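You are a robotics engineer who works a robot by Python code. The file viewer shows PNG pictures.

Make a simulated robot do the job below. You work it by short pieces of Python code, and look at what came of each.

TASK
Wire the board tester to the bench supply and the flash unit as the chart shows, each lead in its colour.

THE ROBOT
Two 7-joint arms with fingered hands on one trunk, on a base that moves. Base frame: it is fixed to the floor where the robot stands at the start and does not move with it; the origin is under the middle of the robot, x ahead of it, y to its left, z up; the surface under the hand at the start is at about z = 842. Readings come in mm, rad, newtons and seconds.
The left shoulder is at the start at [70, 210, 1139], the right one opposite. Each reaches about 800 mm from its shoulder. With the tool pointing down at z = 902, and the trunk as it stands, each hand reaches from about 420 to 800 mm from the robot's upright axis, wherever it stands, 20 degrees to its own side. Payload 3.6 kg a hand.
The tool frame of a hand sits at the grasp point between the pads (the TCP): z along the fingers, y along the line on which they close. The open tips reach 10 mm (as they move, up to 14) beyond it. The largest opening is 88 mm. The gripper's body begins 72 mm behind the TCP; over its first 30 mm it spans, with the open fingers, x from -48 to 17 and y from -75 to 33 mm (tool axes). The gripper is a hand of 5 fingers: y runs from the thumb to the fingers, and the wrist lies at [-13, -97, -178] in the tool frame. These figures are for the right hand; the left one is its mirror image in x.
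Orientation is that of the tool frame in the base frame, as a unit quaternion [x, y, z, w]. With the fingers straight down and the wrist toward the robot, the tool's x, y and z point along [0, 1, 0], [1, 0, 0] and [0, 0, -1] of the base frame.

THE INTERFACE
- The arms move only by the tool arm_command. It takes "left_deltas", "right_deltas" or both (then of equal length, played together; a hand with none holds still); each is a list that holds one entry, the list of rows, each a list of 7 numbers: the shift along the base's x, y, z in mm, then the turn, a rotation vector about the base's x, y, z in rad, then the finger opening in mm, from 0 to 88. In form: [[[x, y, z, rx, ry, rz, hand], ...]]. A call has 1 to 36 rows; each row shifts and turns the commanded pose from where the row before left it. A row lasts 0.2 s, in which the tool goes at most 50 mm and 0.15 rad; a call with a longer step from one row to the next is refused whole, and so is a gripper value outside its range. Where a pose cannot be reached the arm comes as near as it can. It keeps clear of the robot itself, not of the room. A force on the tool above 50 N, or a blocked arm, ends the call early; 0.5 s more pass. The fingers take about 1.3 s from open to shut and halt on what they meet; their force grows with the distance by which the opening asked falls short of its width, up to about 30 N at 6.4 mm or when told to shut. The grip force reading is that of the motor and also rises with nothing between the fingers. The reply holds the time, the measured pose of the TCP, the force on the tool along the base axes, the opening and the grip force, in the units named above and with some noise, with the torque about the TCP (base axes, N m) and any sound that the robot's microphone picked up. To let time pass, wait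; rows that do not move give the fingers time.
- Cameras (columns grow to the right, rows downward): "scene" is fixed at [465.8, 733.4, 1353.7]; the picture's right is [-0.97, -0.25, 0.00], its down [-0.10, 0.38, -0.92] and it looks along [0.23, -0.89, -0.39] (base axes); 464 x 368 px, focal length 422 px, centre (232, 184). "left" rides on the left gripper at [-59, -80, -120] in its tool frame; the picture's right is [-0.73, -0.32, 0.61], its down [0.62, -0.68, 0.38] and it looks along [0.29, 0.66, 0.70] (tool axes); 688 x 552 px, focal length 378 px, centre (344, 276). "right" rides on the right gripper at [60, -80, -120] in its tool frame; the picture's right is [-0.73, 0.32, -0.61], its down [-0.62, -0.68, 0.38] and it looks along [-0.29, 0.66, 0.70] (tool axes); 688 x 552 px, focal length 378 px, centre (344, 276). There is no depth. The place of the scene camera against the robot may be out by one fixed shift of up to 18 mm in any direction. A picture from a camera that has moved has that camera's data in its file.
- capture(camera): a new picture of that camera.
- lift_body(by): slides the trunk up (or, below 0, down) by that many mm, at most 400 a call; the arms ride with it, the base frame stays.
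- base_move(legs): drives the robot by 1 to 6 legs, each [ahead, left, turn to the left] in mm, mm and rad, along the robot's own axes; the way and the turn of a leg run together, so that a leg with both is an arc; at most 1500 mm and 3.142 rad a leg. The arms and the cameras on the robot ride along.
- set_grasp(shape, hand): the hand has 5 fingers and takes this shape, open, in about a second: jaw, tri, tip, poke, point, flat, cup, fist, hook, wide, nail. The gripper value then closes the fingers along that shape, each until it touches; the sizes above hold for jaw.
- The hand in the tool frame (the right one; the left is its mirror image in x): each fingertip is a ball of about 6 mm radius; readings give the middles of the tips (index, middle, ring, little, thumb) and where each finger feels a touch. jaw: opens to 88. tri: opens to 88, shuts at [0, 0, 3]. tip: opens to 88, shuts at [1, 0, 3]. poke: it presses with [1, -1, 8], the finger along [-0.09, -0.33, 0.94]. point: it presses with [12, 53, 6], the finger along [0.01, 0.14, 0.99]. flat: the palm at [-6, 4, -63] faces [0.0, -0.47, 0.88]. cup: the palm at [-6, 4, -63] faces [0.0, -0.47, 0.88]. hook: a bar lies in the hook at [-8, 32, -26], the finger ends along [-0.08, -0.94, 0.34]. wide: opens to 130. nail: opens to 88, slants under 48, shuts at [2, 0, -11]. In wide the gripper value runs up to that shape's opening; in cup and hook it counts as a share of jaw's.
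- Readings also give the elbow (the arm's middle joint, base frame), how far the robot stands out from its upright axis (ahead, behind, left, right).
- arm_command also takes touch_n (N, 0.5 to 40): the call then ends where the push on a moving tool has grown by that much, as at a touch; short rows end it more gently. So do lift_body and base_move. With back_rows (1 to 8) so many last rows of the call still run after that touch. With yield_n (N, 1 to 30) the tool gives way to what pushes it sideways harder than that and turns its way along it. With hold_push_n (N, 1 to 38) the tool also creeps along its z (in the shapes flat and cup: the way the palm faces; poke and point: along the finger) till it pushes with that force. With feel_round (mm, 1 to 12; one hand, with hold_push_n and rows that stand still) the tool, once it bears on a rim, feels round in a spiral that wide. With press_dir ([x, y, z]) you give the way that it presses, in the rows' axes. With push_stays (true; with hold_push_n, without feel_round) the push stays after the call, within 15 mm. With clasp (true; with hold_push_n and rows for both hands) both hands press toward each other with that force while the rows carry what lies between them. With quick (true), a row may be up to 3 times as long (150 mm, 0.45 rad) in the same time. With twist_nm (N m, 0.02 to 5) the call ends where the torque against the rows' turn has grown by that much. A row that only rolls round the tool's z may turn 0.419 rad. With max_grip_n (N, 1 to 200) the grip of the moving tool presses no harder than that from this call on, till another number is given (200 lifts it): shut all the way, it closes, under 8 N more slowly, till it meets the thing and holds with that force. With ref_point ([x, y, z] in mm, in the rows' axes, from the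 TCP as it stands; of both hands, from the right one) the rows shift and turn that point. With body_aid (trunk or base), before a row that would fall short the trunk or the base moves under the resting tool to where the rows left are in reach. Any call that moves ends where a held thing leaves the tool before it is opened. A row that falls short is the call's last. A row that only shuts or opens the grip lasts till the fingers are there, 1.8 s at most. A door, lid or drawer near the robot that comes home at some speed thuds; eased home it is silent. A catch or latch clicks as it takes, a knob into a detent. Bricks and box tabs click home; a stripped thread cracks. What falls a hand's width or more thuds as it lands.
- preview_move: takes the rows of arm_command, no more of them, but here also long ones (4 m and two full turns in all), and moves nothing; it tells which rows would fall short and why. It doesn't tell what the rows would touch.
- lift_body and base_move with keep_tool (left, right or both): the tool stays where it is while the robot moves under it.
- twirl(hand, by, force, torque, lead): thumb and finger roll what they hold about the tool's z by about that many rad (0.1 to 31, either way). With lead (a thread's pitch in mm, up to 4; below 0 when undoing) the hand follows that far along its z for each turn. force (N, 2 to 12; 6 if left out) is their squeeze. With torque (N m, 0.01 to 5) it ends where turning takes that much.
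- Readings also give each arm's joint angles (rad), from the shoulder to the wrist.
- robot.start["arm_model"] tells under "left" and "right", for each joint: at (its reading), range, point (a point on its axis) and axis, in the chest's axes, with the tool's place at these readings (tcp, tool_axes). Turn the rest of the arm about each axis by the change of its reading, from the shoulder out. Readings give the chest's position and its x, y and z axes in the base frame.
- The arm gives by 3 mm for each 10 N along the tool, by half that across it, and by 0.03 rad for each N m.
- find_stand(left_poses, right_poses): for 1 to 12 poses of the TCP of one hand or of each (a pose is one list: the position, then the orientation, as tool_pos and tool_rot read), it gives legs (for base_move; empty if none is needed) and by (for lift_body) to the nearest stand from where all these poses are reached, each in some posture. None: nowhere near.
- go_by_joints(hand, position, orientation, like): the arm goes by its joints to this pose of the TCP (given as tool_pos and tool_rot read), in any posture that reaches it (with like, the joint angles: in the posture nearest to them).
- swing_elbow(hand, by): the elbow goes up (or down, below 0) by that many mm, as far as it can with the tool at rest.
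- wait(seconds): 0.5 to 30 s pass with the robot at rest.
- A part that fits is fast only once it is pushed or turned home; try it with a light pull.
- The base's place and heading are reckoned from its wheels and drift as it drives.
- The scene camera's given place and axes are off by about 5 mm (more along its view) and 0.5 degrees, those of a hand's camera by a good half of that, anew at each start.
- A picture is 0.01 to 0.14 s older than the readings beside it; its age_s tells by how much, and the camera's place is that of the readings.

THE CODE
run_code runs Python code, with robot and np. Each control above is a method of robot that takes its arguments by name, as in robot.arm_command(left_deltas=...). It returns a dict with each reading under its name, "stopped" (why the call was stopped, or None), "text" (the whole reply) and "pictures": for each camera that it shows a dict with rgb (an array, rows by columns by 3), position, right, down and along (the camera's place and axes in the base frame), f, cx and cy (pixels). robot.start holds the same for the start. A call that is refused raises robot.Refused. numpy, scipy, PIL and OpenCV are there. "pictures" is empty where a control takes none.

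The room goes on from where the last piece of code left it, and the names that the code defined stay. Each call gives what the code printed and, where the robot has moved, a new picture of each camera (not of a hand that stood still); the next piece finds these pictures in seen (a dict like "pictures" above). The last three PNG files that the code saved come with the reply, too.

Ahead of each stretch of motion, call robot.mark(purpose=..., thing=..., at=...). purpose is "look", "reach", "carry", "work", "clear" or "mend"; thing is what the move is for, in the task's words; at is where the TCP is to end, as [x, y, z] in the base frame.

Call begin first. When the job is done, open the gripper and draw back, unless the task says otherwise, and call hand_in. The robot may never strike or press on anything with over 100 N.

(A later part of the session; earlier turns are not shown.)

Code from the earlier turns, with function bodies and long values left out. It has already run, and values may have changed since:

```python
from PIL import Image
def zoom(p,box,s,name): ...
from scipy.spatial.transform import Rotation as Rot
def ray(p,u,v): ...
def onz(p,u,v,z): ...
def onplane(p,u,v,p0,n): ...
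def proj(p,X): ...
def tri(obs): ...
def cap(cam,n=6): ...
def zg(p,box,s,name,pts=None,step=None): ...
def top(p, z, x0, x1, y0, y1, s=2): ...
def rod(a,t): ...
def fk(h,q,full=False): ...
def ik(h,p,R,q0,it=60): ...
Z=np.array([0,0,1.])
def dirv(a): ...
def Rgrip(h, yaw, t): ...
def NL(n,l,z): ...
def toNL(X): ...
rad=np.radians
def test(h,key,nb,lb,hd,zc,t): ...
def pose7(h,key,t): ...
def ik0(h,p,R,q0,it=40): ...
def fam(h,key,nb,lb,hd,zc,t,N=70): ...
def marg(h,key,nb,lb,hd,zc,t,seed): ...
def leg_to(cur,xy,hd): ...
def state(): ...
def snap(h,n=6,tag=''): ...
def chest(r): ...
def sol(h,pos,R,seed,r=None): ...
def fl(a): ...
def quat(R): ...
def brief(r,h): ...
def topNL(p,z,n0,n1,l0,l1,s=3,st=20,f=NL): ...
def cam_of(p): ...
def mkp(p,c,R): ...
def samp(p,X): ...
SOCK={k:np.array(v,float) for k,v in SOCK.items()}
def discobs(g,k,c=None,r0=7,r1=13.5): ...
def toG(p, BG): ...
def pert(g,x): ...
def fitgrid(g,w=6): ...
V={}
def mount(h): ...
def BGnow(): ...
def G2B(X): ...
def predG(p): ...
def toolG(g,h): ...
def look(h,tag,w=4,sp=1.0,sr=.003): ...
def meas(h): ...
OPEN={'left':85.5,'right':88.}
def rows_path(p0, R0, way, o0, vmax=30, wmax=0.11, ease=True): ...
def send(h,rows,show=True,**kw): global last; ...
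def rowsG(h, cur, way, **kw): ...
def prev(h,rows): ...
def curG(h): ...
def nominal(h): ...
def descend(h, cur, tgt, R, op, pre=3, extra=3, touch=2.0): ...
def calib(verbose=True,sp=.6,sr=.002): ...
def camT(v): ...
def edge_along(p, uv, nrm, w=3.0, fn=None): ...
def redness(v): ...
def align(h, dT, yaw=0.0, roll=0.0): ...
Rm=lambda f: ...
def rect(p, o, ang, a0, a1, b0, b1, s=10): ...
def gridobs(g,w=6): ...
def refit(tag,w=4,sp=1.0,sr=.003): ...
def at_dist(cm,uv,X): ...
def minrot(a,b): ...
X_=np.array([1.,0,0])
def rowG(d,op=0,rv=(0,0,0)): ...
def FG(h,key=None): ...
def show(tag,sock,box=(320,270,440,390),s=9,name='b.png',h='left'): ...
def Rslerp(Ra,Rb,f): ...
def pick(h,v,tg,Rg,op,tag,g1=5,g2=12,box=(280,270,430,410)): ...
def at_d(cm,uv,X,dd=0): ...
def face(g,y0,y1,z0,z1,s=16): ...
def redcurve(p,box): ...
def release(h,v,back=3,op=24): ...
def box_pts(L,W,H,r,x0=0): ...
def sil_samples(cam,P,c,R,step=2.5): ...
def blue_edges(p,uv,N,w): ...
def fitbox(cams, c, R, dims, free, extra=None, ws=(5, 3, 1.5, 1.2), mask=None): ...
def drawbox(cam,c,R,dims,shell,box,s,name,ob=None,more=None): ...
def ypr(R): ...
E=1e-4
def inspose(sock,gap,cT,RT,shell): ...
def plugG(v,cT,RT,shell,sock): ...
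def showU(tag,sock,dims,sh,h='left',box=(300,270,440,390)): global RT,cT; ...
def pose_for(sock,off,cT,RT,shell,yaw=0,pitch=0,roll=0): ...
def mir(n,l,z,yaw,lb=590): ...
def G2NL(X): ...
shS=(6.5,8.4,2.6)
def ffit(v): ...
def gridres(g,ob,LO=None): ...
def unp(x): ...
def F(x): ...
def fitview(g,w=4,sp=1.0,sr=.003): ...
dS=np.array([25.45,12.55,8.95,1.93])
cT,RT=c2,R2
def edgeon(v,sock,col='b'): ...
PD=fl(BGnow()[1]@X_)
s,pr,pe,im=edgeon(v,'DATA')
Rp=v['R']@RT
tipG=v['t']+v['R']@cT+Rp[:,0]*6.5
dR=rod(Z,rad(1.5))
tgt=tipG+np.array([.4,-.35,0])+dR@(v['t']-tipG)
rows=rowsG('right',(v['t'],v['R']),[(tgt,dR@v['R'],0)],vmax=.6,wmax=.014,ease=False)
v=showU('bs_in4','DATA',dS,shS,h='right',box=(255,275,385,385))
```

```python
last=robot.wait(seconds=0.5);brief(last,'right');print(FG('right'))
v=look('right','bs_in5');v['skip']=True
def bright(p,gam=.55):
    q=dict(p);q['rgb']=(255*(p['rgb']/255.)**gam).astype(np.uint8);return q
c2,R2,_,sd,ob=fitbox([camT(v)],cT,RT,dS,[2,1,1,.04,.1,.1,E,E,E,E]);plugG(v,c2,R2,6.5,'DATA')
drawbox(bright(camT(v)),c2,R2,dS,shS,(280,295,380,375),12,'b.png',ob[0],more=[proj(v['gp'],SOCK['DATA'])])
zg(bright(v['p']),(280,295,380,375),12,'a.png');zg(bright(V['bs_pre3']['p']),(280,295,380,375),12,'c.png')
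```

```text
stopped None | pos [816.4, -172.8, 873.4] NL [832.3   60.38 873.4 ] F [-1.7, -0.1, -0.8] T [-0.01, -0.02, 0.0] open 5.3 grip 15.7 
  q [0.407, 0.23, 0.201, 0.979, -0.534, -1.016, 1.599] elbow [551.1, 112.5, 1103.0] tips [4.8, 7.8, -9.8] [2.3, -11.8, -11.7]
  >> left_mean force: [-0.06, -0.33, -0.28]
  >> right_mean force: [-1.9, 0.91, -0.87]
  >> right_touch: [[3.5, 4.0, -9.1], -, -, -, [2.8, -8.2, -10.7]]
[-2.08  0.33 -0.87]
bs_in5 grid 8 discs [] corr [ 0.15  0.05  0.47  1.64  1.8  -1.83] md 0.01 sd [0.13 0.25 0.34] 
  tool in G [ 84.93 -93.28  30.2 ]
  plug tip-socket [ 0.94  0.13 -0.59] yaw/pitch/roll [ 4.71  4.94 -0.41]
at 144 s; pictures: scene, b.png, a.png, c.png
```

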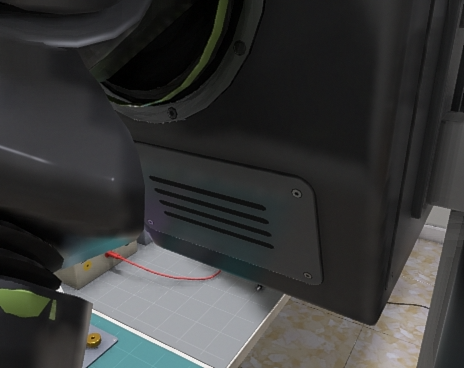

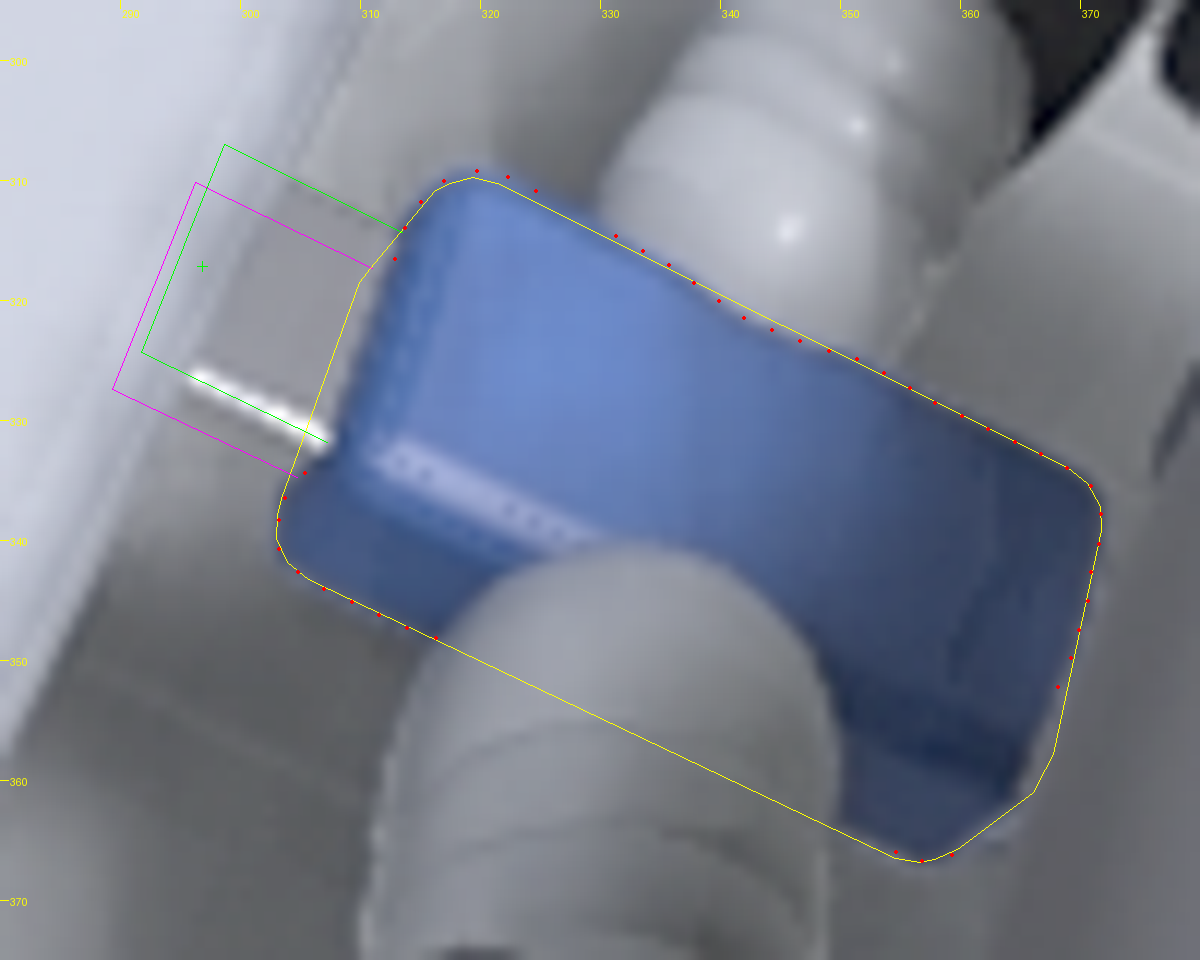

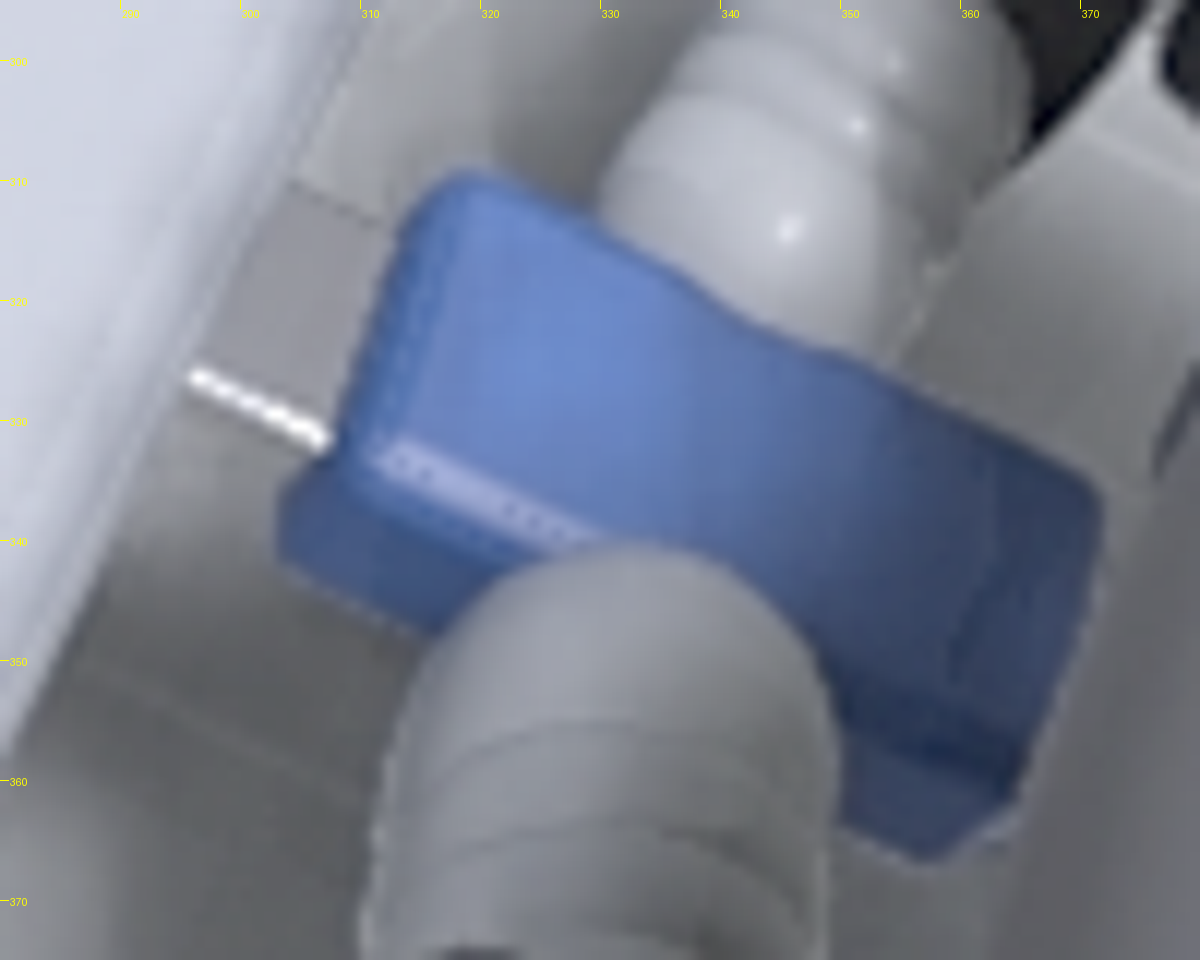

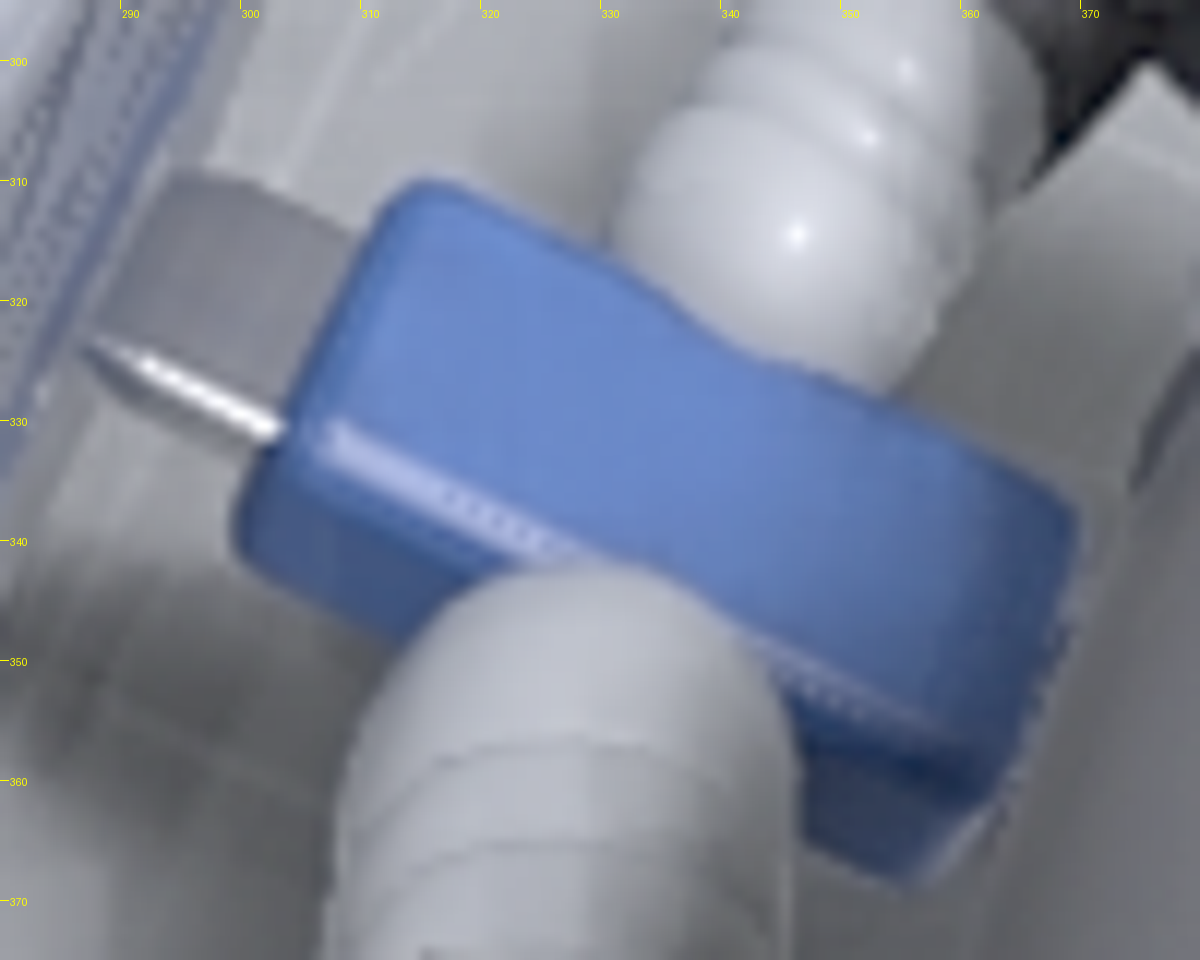

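```python
cT,RT=c2,R2
send('right',[rowG([0,.4,.5])]*3+[rowG([0,0,0])]*2,hold_push_n=3,press_dir=PD)
v=showU('bs_in6','DATA',dS,shS,h='right',box=(255,275,385,385))
zg(bright(v['p']),(280,295,380,375),12,'a.png')
```

```text
stopped None | pos [817.1, -170.9, 873.2] NL [832.45  62.4  873.2 ] F [-2.0, 0.4, -2.0] T [-0.01, 0.01, -0.02] open 5.2 grip 20.1 
  q [0.403, 0.227, 0.201, 0.988, -0.534, -1.021, 1.597] elbow [552.2, 113.4, 1103.5] tips [3.0, 8.8, -9.6] [2.3, -11.8, -11.7]
  >> left_mean force: [-0.16, -0.16, -0.02]
  >> right_mean force: [-2.77, 0.05, -1.82]
  >> right_touch: [[2.5, 5.8, -8.5], -, -, -, [1.5, -8.2, -9.8]]
  >> right joints allow a turn about the tool's z of: [0.698, -1.396]
bs_in6 grid 7 discs [] corr [-1.19  0.49 -1.03  0.76  0.72 -1.86] md 0.01 sd [0.13 0.35 0.33] 
  tool in G [ 84.89 -92.25  31.08]
  slip [ 0.07 -0.04  0.58] [-0.82 -0.57  0.49] F [-2.67 -0.74 -1.82]
  plug tip-socket [0.93 1.05 0.79] yaw/pitch/roll [3.93 4.34 0.13]
at 145 s; pictures: scene, b.png, a.png
```

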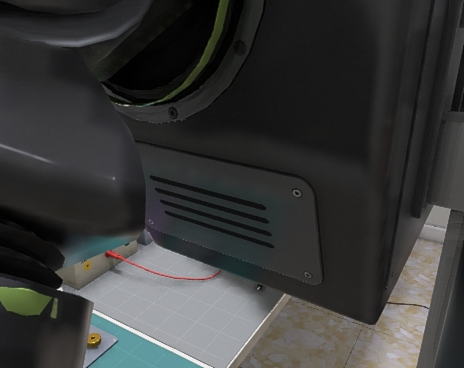

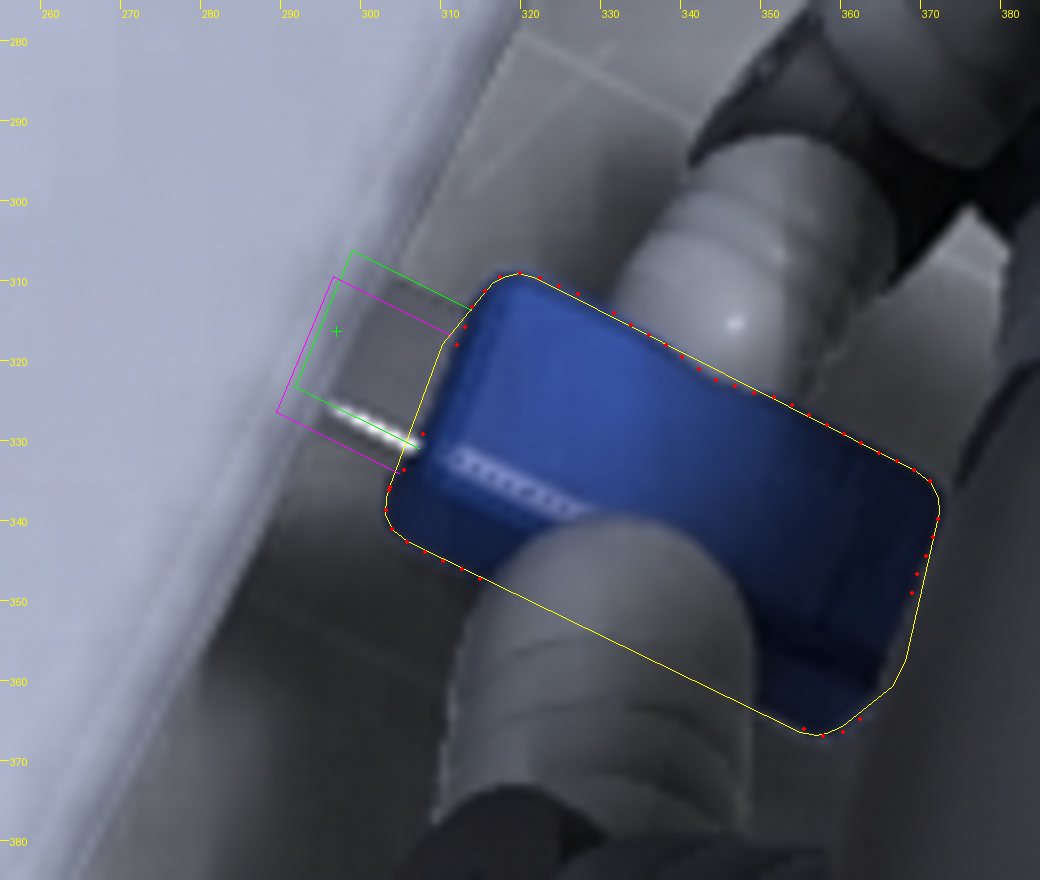

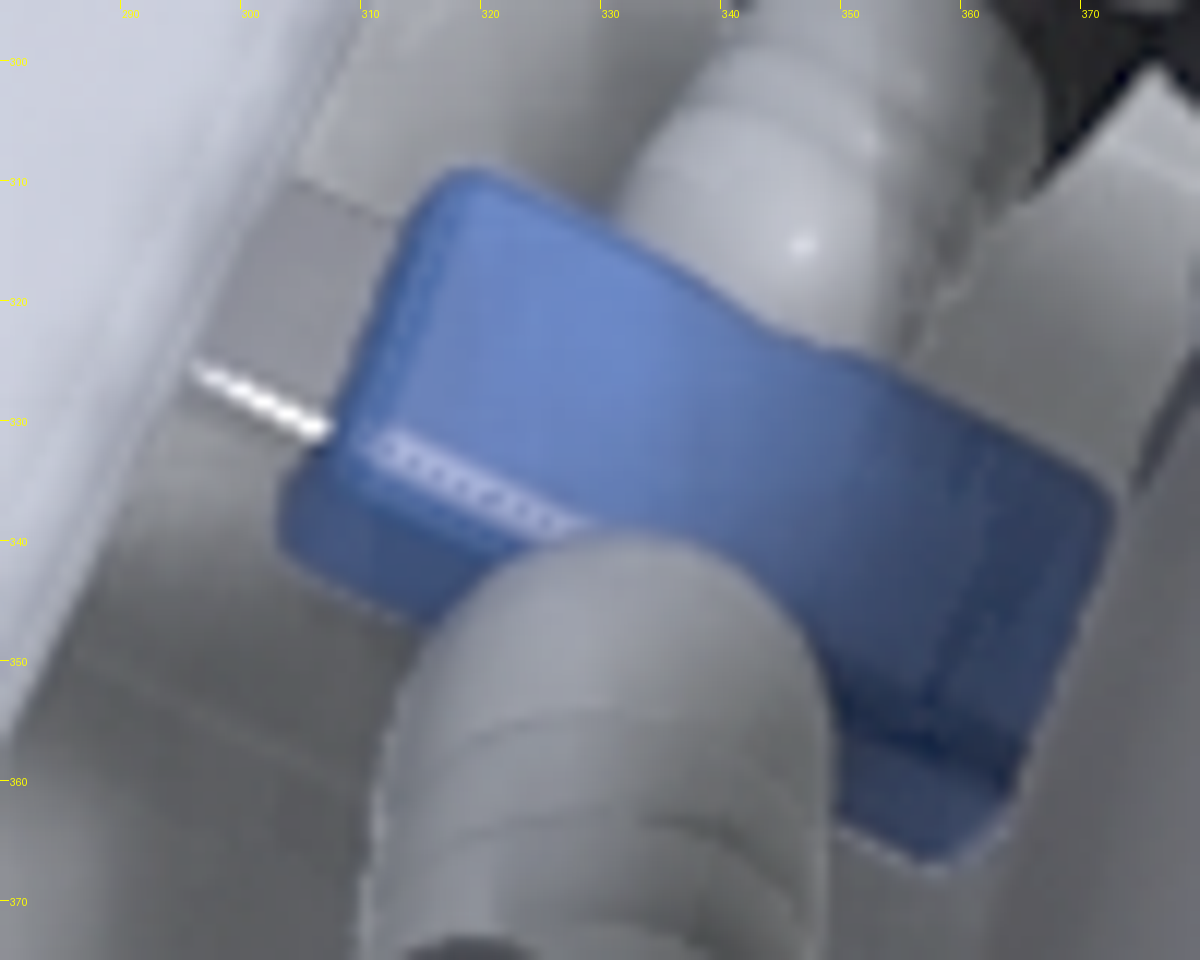

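```python
def mk(uv):
    u,w=uv[:,0],uv[:,1]
    thumb=(u>374.2-(w-335.8)*0.36-2.2)&(w>341)
    front=(u<316)&(w>313.5)&(w<335)
    idx=(u>337)&(u<352)&(w<330)
    return ~(thumb|front|idx)
for k in ['bs_pre','bs_pre2','bs_pre3','bs_in1','bs_in2','bs_in3','bs_in5','bs_in6']:
    w=V[k];w['t'],w['R']=toolG(w['gp'],'right')
    c2,R2,_,sd,ob=fitbox([camT(w)],cT,RT,dS,[3,3,2,.03,.2,.2,E,E,E,E],mask=mk,ws=(6,4,3,1.5,1.2))
    print(k,'pinch',c2-R2[:,0]*9.5,'sd',sd[:3],np.degrees(sd[3:6]),len(ob[0][0]));plugG(w,c2,R2,6.5,'DATA')
drawbox(bright(camT(w)),c2,R2,dS,shS,(280,295,380,375),12,'b.png',ob[0])
```

```text
bs_pre pinch [ 5.95 -3.34 -8.96] sd [0.11 0.36 0.54] [1.64 1.56 1.04] 42
  plug tip-socket [-18.24   1.6    2.92] yaw/pitch/roll [0.98 5.34 0.59]
bs_pre2 pinch [ 5.57 -3.6  -9.34] sd [0.13 0.49 0.73] [1.65 1.73 1.18] 36
  plug tip-socket [-3.12 -0.52  1.64] yaw/pitch/roll [-0.8   5.14  0.93]
bs_pre3 pinch [ 5.75 -3.68 -9.67] sd [0.13 0.47 0.7 ] [1.62 1.54 1.08] 34
  plug tip-socket [-1.14  1.03  2.56] yaw/pitch/roll [1.59 6.56 0.68]
bs_in1 pinch [ 4.93 -2.91 -9.67] sd [0.13 0.48 0.71] [1.56 1.17 0.78] 31
  plug tip-socket [0.27 0.42 1.66] yaw/pitch/roll [ 4.14 11.03 -0.12]
bs_in2 pinch [  5.6   -3.   -10.19] sd [0.14 0.55 0.79] [1.66 2.06 1.63] 30
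  plug tip-socket [0.67 0.25 1.77] yaw/pitch/roll [-2.94  6.51  0.67]
bs_in3 pinch [ 5.98 -3.3  -9.94] sd [0.12 0.5  0.73] [1.61 1.52 1.1 ] 32
  plug tip-socket [0.62 2.04 2.3 ] yaw/pitch/roll [0.57 7.83 0.45]
bs_in5 pinch [  5.24  -3.36 -10.75] sd [0.13 0.48 0.72] [1.42 1.22 0.81] 34
  plug tip-socket [0.99 1.73 2.14] yaw/pitch/roll [ 6.28  8.12 -0.19]
bs_in6 pinch [  5.13  -3.09 -10.64] sd [0.12 0.47 0.7 ] [1.54 1.31 0.87] 33
  plug tip-socket [0.97 2.05 2.38] yaw/pitch/roll [4.93 6.02 0.22]
at 145 s; pictures: b.png
```

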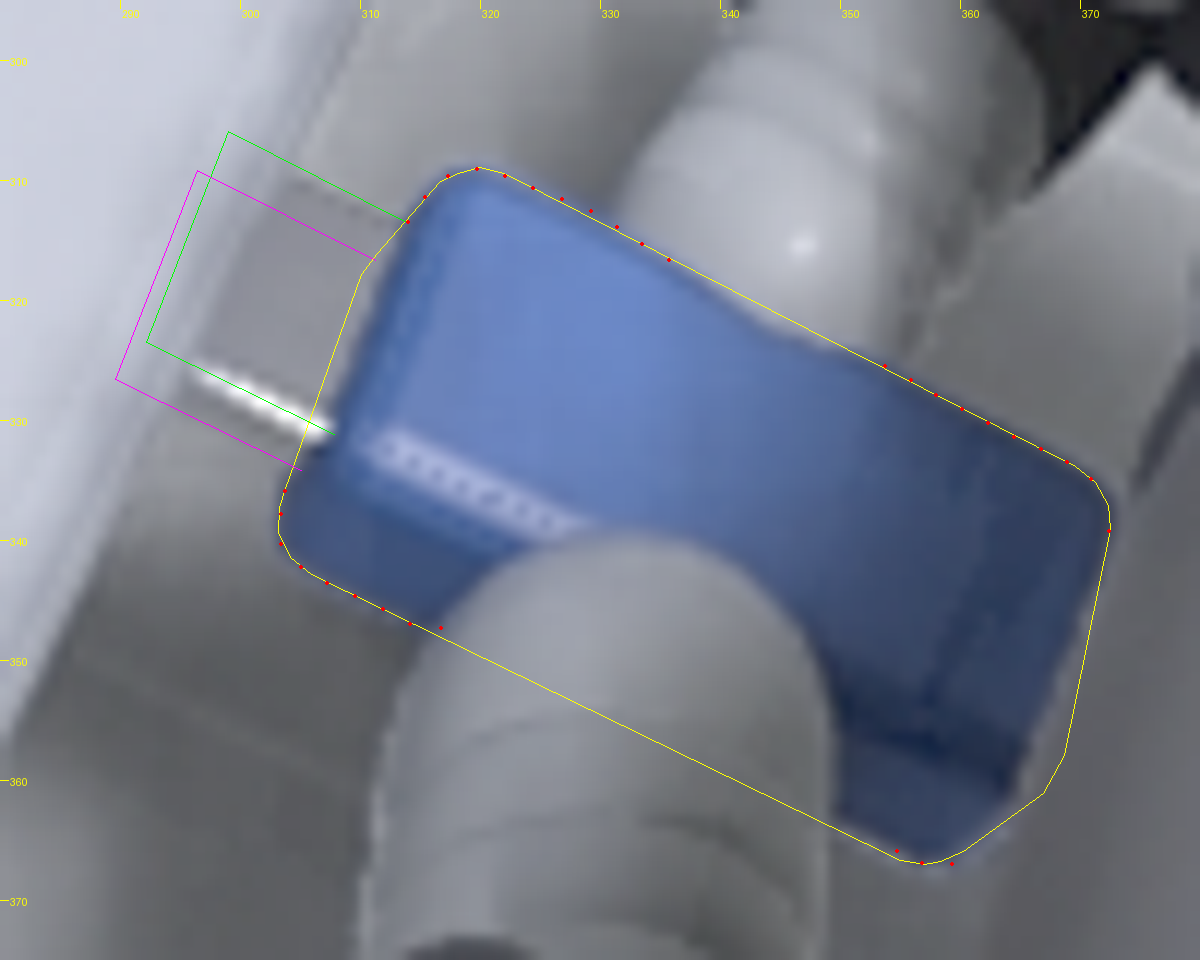

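```python
v=showU('bs_in7','DATA',dS,shS,h='right',box=(255,275,385,385))
from PIL import Image
Image.fromarray(bright(v['p']) if isinstance(bright(v['p']),np.ndarray) else v['p']['rgb']).save('c.png')
print(last['text'])
```

```text
bs_in7 grid 7 discs [] corr [-1.23  0.53 -1.    0.76  0.6  -1.42] md 0.00 sd [0.13 0.35 0.33] 
  tool in G [ 84.91 -92.15  31.05]
  slip [0.03 0.12 0.33] [0.13 0.11 0.53] F [-2.67 -0.74 -1.82]
  plug tip-socket [0.95 1.28 1.1 ] yaw/pitch/roll [4.09 4.45 0.65]
time_s: 145.3
left_tool_pos: [912.9, 773.4, 1071.5]
left_tool_rot: [0.339, 0.922, -0.077, 0.171]
left_ft_force: [0.5, -0.1, 0.3]
left_mean force: [-0.16, -0.16, -0.02]
left_wrist_torque: [0.02, 0.02, 0.02]
left_opening: 29.2
left_grip_force: 0.0
left_shape: nail
left_fingertips: [[-2.0, 20.4, -9.7], [7.3, -3.0, -39.9], [20.9, -6.0, -46.3], [31.3, -7.1, -52.8], [-0.8, -21.4, -10.9]]
left_joint angles: [-0.552, 0.593, 0.59, 2.34, 0.353, -1.414, 1.316]
left_elbow: [524.6, 837.8, 1146.0]
right_tool_pos: [817.1, -170.9, 873.2]
right_tool_rot: [0.977, -0.146, 0.15, 0.04]
right_ft_force: [-2.0, 0.4, -2.0]
right_mean force: [-2.77, 0.05, -1.82]
right_wrist_torque: [-0.01, 0.01, -0.02]
right_opening: 5.2
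right_grip_force: 20.1
right_shape: nail
right_fingertips: [[3.0, 8.8, -9.6], [-6.4, -2.0, -48.9], [-21.3, -3.0, -56.1], [-31.3, -5.3, -59.4], [2.3, -11.8, -11.7]]
right_touch: [[2.5, 5.8, -8.5], -, -, -, [1.5, -8.2, -9.8]]
right_joint angles: [0.403, 0.227, 0.201, 0.988, -0.534, -1.021, 1.597]
right_elbow: [552.2, 113.4, 1103.5]
right joints allow a turn about the tool's z of: [0.698, -1.396]
trunk travel left (down, up): [-904.0, 36.0]
robot x, y, heading: [436.1, 449.3, -0.318]
stands out: [586.0, 267.0, 512.0, 515.0]
chest position: [441.1, 449.0, 1367.7]
chest axes: [[0.95, -0.3123, -0.0013], [0.3123, 0.95, -0.0001], [0.0012, -0.0003, 1.0]]
at 145 s; pictures: b.png, c.png
```

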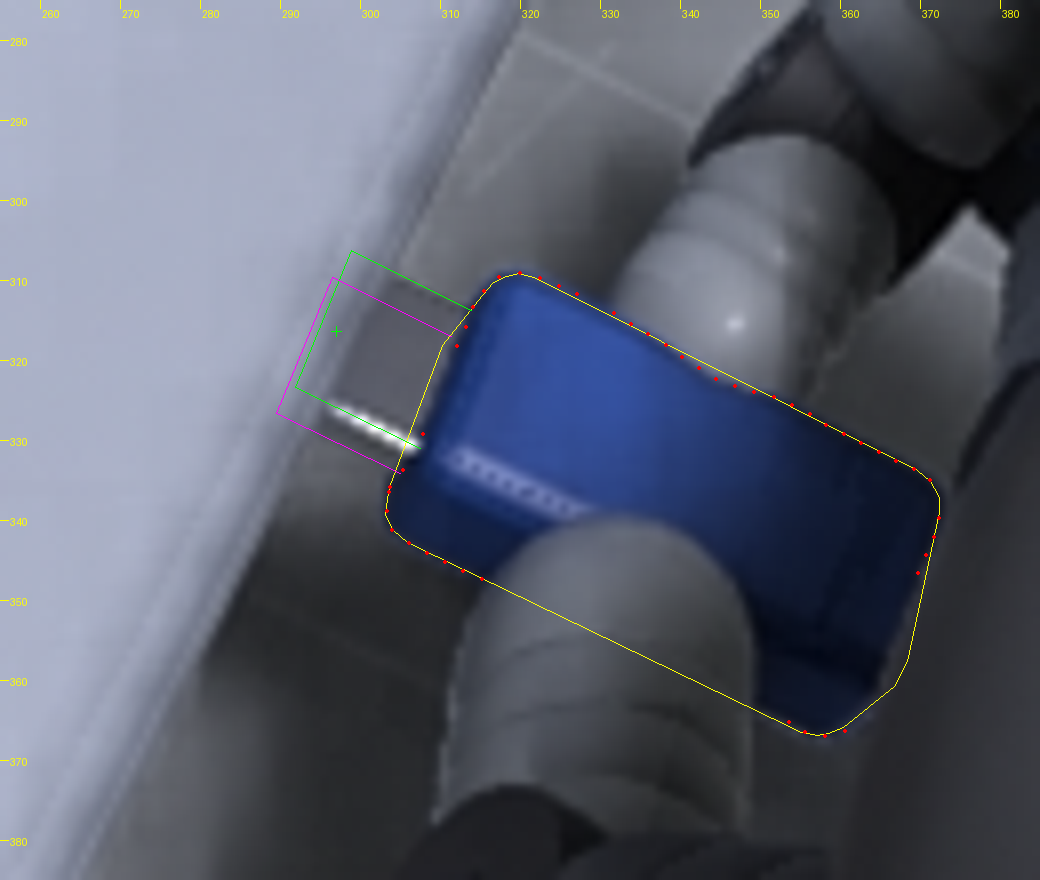

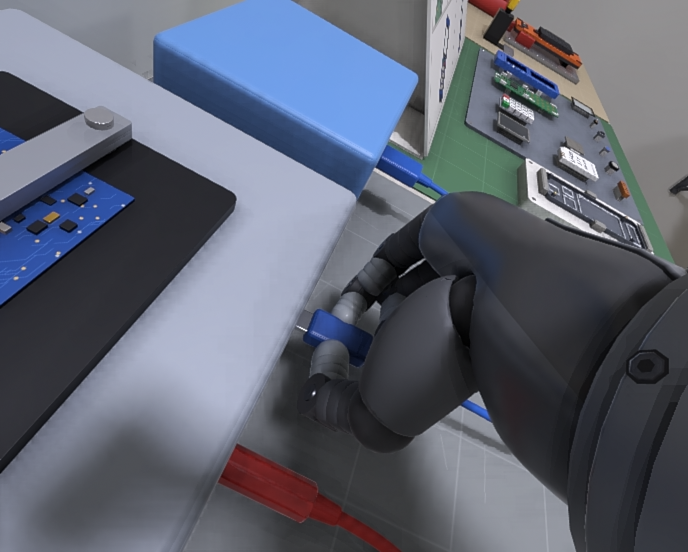

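```python
h='right'
Rb=BGnow()[1]
tipTs=cT+RT[:,0]*6.5
refp=fl(Rb@(v['R']@tipTs))
dR=rod(Z,rad(-4.0))@rod(np.array([0,1.,0]),rad(4.5))
rv=Rot.from_matrix(dR).as_rotvec()
robot.mark(purpose='work',thing='small blue plug into DATA',at=fl(G2B(v['t']+np.array([5.3,0,0]))))
n=4
rows=[rowG(np.array([0,-.5,-1.0])/n,0,rv/n) for i in range(n)]+[rowG([0,0,0])]*3
send(h,rows,hold_push_n=3.5,press_dir=PD,ref_point=refp)
print(FG(h))
v=showU('bs_in8','DATA',dS,shS,h='right',box=(255,275,385,385))
```

```text
stopped None | pos [817.7, -170.0, 875.9] NL [832.77  63.43 875.9 ] F [-2.8, 1.9, -0.7] T [-0.03, 0.0, 0.05] open 5.2 grip 20.3 
  q [0.482, 0.22, 0.194, 0.894, -0.583, -1.108, 1.627] elbow [570.7, 107.8, 1117.0] tips [3.0, 8.8, -9.6] [2.3, -11.8, -11.7]
  >> left_mean force: [-0.12, 0.15, 0.07]
  >> right_mean force: [-2.93, 1.45, -1.1]
  >> right_touch: [[2.8, 4.8, -9.0], -, -, -, [2.5, -8.5, -10.0]]
  >> right joints allow a turn about the tool's z of: [0.524, -1.396]
[-3.22  0.56 -1.1 ]
bs_in8 grid 9 discs [] corr [-1.41 -0.42 -0.22  1.1   1.42 -0.38] md 0.00 sd [0.12 0.23 0.3 ] 
  tool in G [ 84.21 -91.15  31.96]
  slip [ 0.35 -0.17 -0.  ] [-1.65 -1.27 -0.25] F [-3.22  0.56 -1.1 ]
  plug tip-socket [1.7  0.67 0.47] yaw/pitch/roll [-1.5  -1.25  0.68]
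at 147 s; pictures: scene, right, b.png
```

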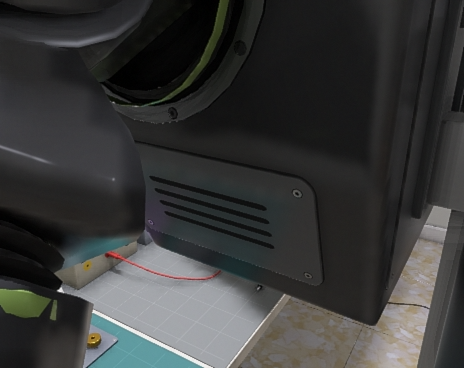

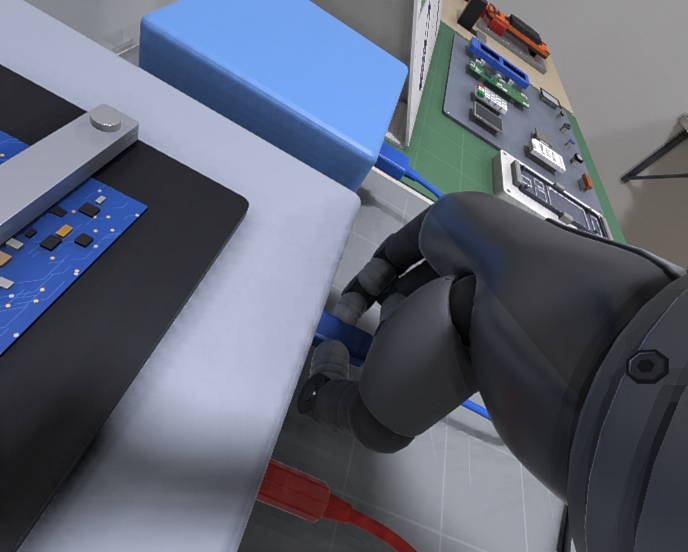

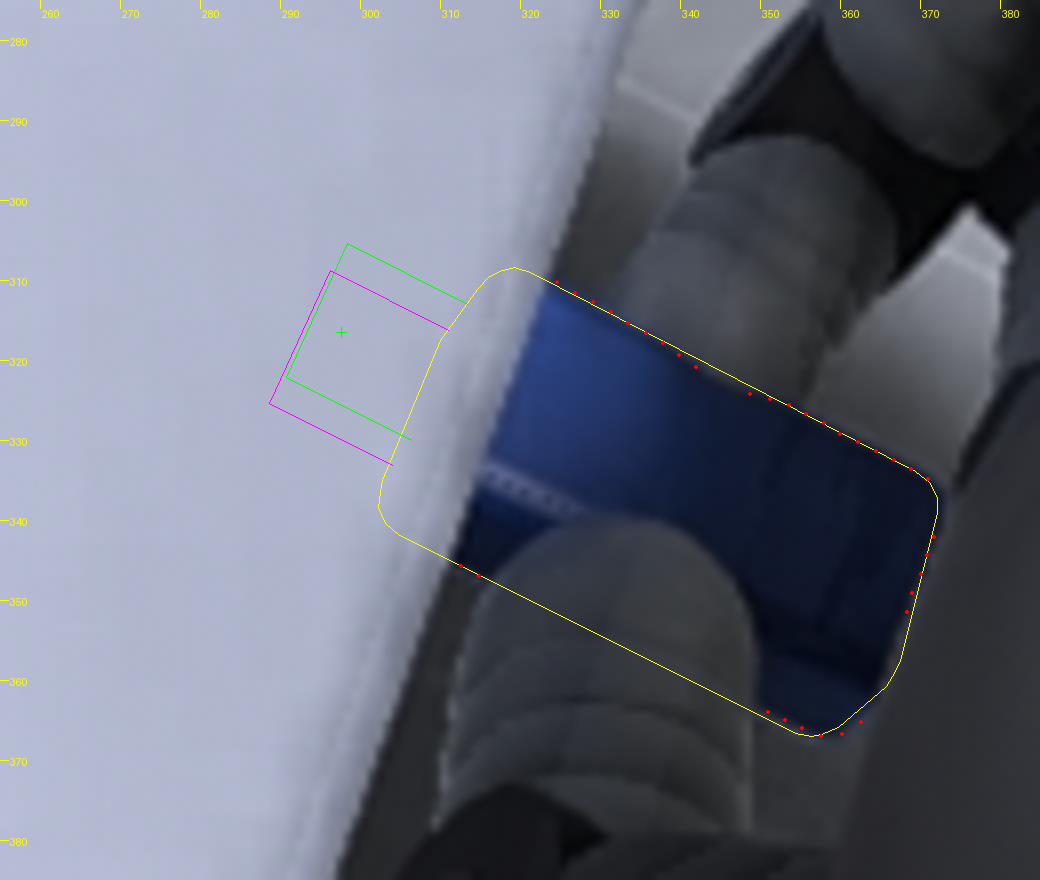

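```python
rows=[rowG([0,0,-.15])]*2+[rowG([0,0,0])]*4
send(h,rows,hold_push_n=9,press_dir=PD,max_grip_n=26)
print(FG(h))
v=showU('bs_in9','DATA',dS,shS,h='right',box=(255,275,385,385))
```

```text
stopped None | pos [817.2, -170.9, 875.1] NL [832.54  62.42 875.1 ] F [-6.7, 1.8, -1.1] T [-0.01, -0.06, 0.02] open 4.4 grip 26.2 
  q [0.492, 0.22, 0.192, 0.874, -0.586, -1.105, 1.632] elbow [575.9, 108.6, 1117.8] tips [3.0, 8.8, -9.6] [1.5, -10.3, -12.3]
  >> left_mean force: [0.03, -0.1, 0.19]
  >> right_mean force: [-5.74, 1.97, -0.93]
  >> right_touch: [[3.2, 5.3, -9.2], -, -, -, [1.2, -8.2, -9.6]]
  >> right joints allow a turn about the tool's z of: [0.524, -1.396]
[-6.06  0.26 -0.93]
bs_in9 grid 9 discs [] corr [-2.78 -0.98 -1.09  0.52 -0.01  0.42] md 0.01 sd [0.12 0.24 0.31] 
  tool in G [ 85.31 -91.66  31.97]
  slip [-0.21 -0.   -0.36] [ 1.51 -0.9   0.11] F [-6.06  0.26 -0.93]
  plug tip-socket [2.59 0.3  0.02] yaw/pitch/roll [-0.06 -2.17  0.84]
at 148 s; pictures: scene, b.png
```

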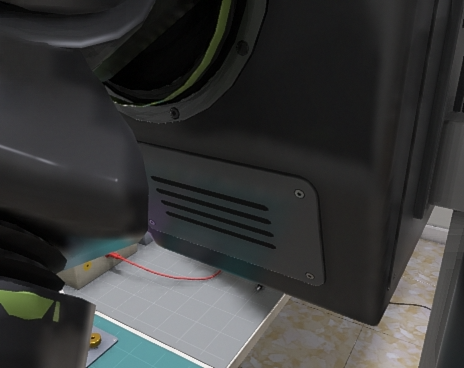

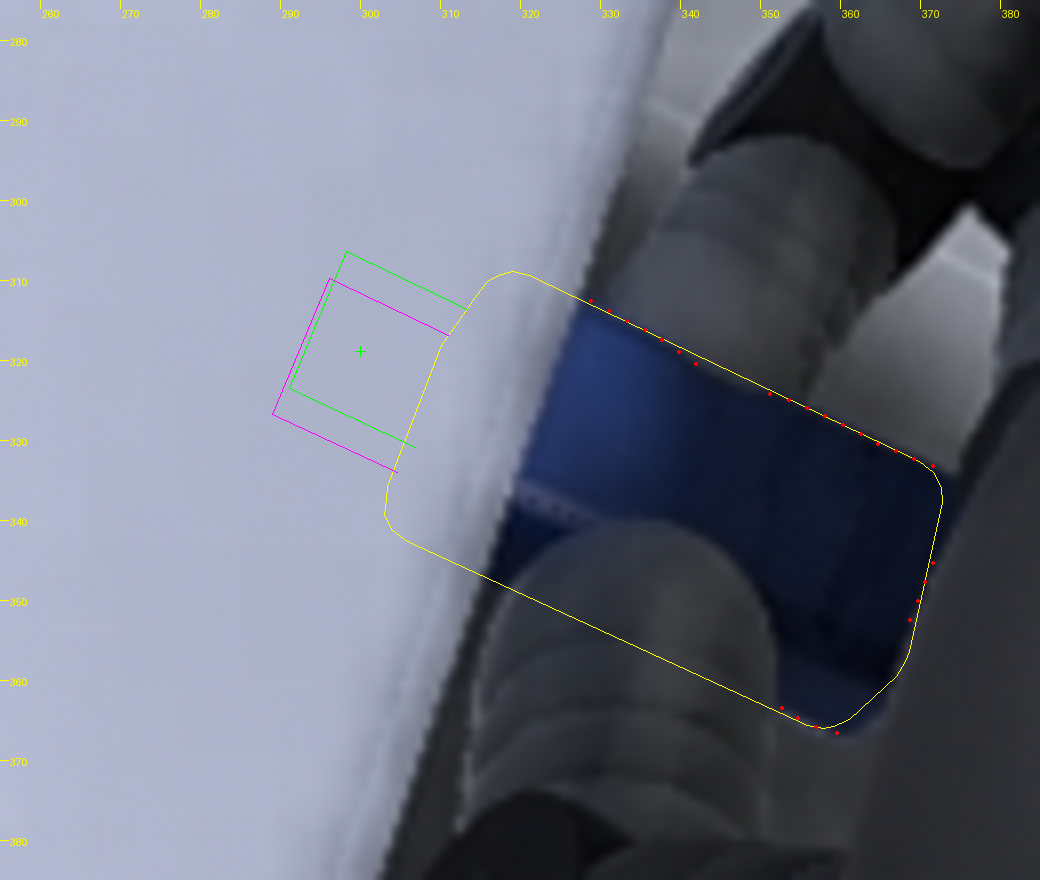

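```python
send(h,[rowG([1.0,0,-.04])]*8,touch_n=12,max_grip_n=28)
print(FG(h))
v=look(h,'bs_in10');v['skip']=True
zg(v['p'],(255,275,385,385),8,'b.png')
```

```text
stopped None | pos [823.6, -173.5, 872.3] NL [839.41  61.7  872.3 ] F [-11.5, 3.5, -0.1] T [-0.01, -0.11, -0.02] open 4.3 grip 27.7 
  q [0.525, 0.222, 0.185, 0.819, -0.599, -1.087, 1.649] elbow [583.1, 103.2, 1123.4] tips [3.0, 8.8, -9.6] [1.5, -10.3, -12.3]
  >> right_touch: [[2.8, 4.8, -8.9], -, -, -, [1.4, -8.0, -9.1]]
  >> right joints allow a turn about the tool's z of: [0.349, -1.396]
  >> heard: snap
[-12.02   0.09  -0.1 ]
bs_in10 grid 7 discs [] corr [-1.82 -0.55 -1.12  0.73 -0.56  0.44] md 0.00 sd [0.14 0.32 0.47] 
  tool in G [ 90.8  -91.85  31.47]
at 150 s; pictures: scene, right, b.png
```

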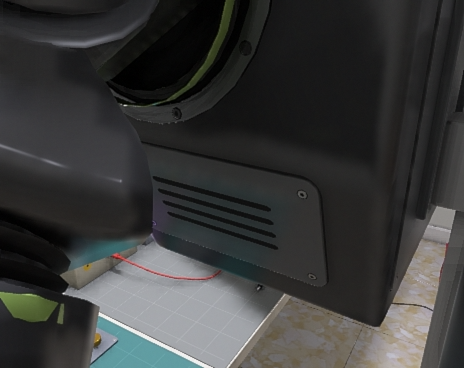

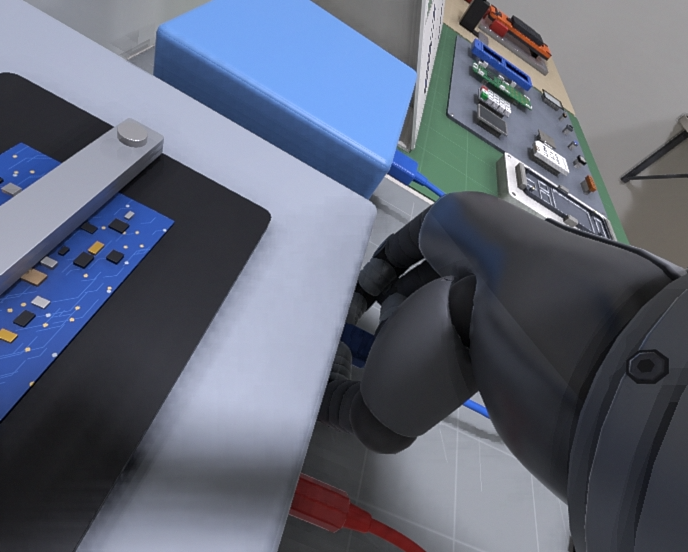

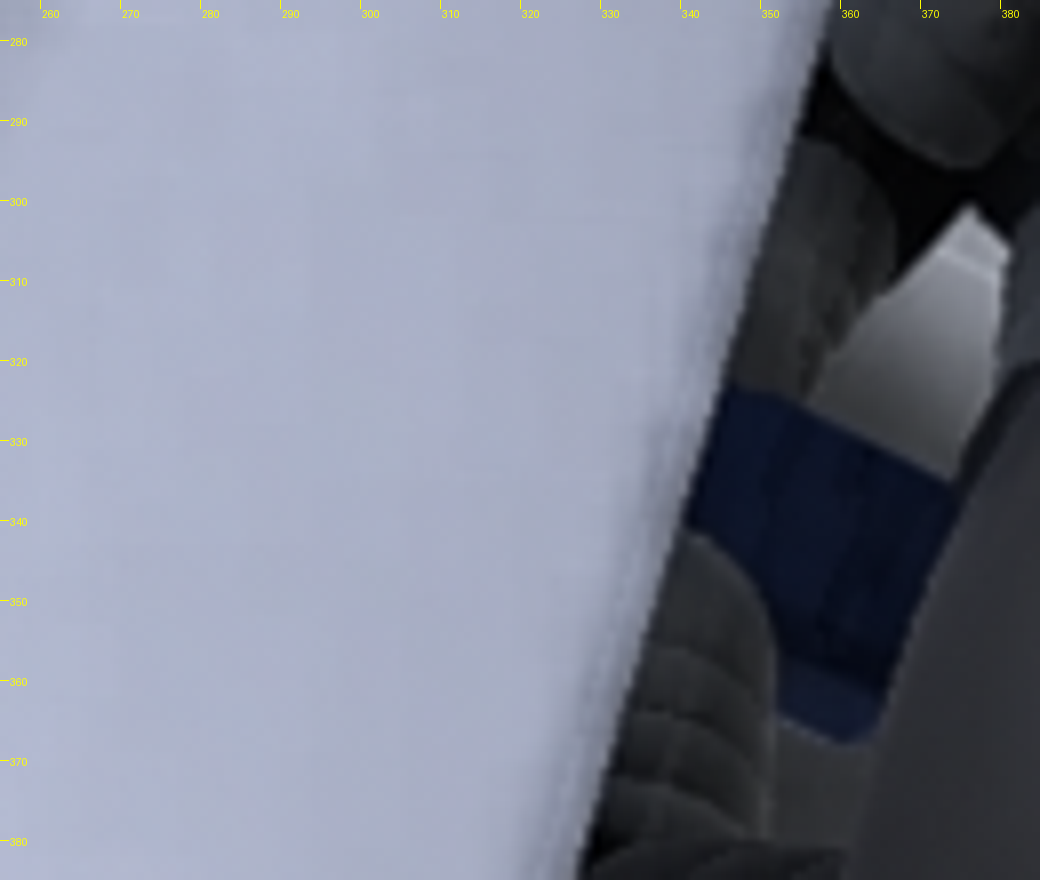

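```python
t0,R0=v['t'].copy(),v['R'].copy()
Rg=Rgrip('right',rad(68),rad(25))
pin=np.array([-20,10,7.5]);tg=pin-Rg@np.array([1.8,-.2,-11.2])
t1=t0+np.array([-3,0,0.])
way=[(t1+np.array([-12,0,26.]),R0,24),(t1+np.array([-45,30,55.]),Rslerp(R0,Rg,.3),24),(tg+np.array([0,-8,70.]),Rg,24)]
OPEN['right']=24
rows=rowsG(h,(t1,R0),way);OPEN['right']=0
print(len(rows));prev(h,rows)
```

```text
14
preview: every row is in reach
right fingertips at the last pose, as now bent (base frame): [[759.0, -56.0, 921.0], [735.0, -70.0, 952.0], [725.0, -82.0, 952.0], [717.0, -89.0, 951.0], [742.0, -47.0, 922.0]]
at 150 s; pictures: scene
```

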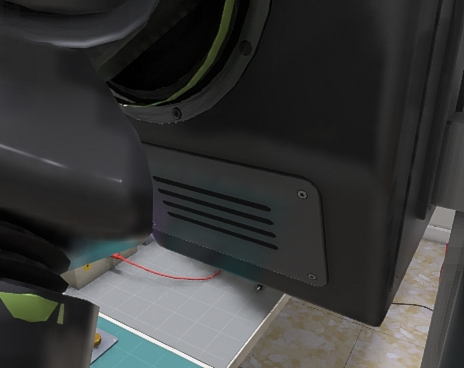

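```python
robot.mark(purpose='clear',thing='small blue plug in DATA',at=fl(G2B(way[0][0])))
cur=release(h,v,back=3,op=24)
robot.mark(purpose='reach',thing='black lead, plug for GND',at=fl(G2B(way[-1][0])))
send(h,rowsG(h,(t1,R0),way))
v=look(h,'k1_a')
topNL(v['gp'],5,-120,110,-130,110,s=4,st=20,f=None)
```

```text
stopped None | pos [825.6, -172.1, 874.8] NL [840.95  63.6  874.8 ] F [-0.4, -1.0, 0.8] T [0.0, 0.01, -0.02] open 22.8 grip 0.1 
  q [0.524, 0.22, 0.185, 0.829, -0.597, -1.091, 1.646] elbow [580.4, 106.3, 1124.3] tips [1.2, 17.6, -9.6] [1.1, -18.6, -11.1]
  >> left_mean force: [-0.14, 0.11, 0.06]
  >> right_mean force: [-0.03, -0.15, -0.04]
  >> right joints allow a turn about the tool's z of: [0.349, -1.396]
stopped None | pos [750.4, -49.3, 911.1] NL [734.64 160.73 911.1 ] F [-0.2, 0.1, -0.1] T [0.04, 0.0, -0.02] open 22.9 grip 0.1 
  q [-0.216, 0.613, 0.122, 1.628, 0.864, -0.737, 0.316] elbow [359.0, 65.8, 1117.9] tips [1.2, 17.6, -9.6] [1.1, -18.6, -11.1]
  >> right joints allow a turn about the tool's z of: [0.873, -1.571]
k1_a grid 56 discs ['4.2V', 'COM', 'GND', 'BAT'] corr [ 0.7   0.41  0.01 -0.02  0.28 -4.97] md 0.03 sd [0.09 0.1  0.07] 
  tool in G [-12.13   5.6   68.31]
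at 156 s; pictures: scene, right
```

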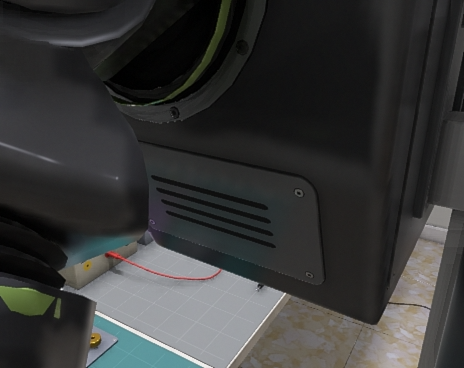

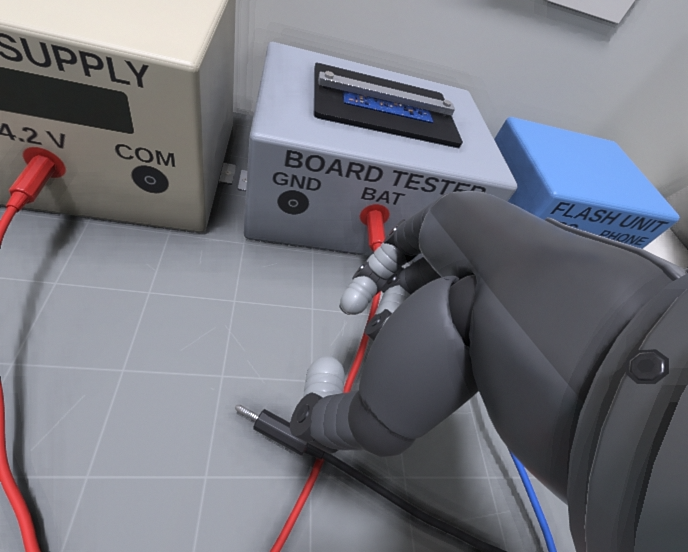

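```python
im=topNL(v['gp'],5,-60,20,-40,60,s=10,st=10,f='a.png')
zg(v['p'],(220,380,380,500),6,'b.png')
```

```text
at 156 s; pictures: b.png
```

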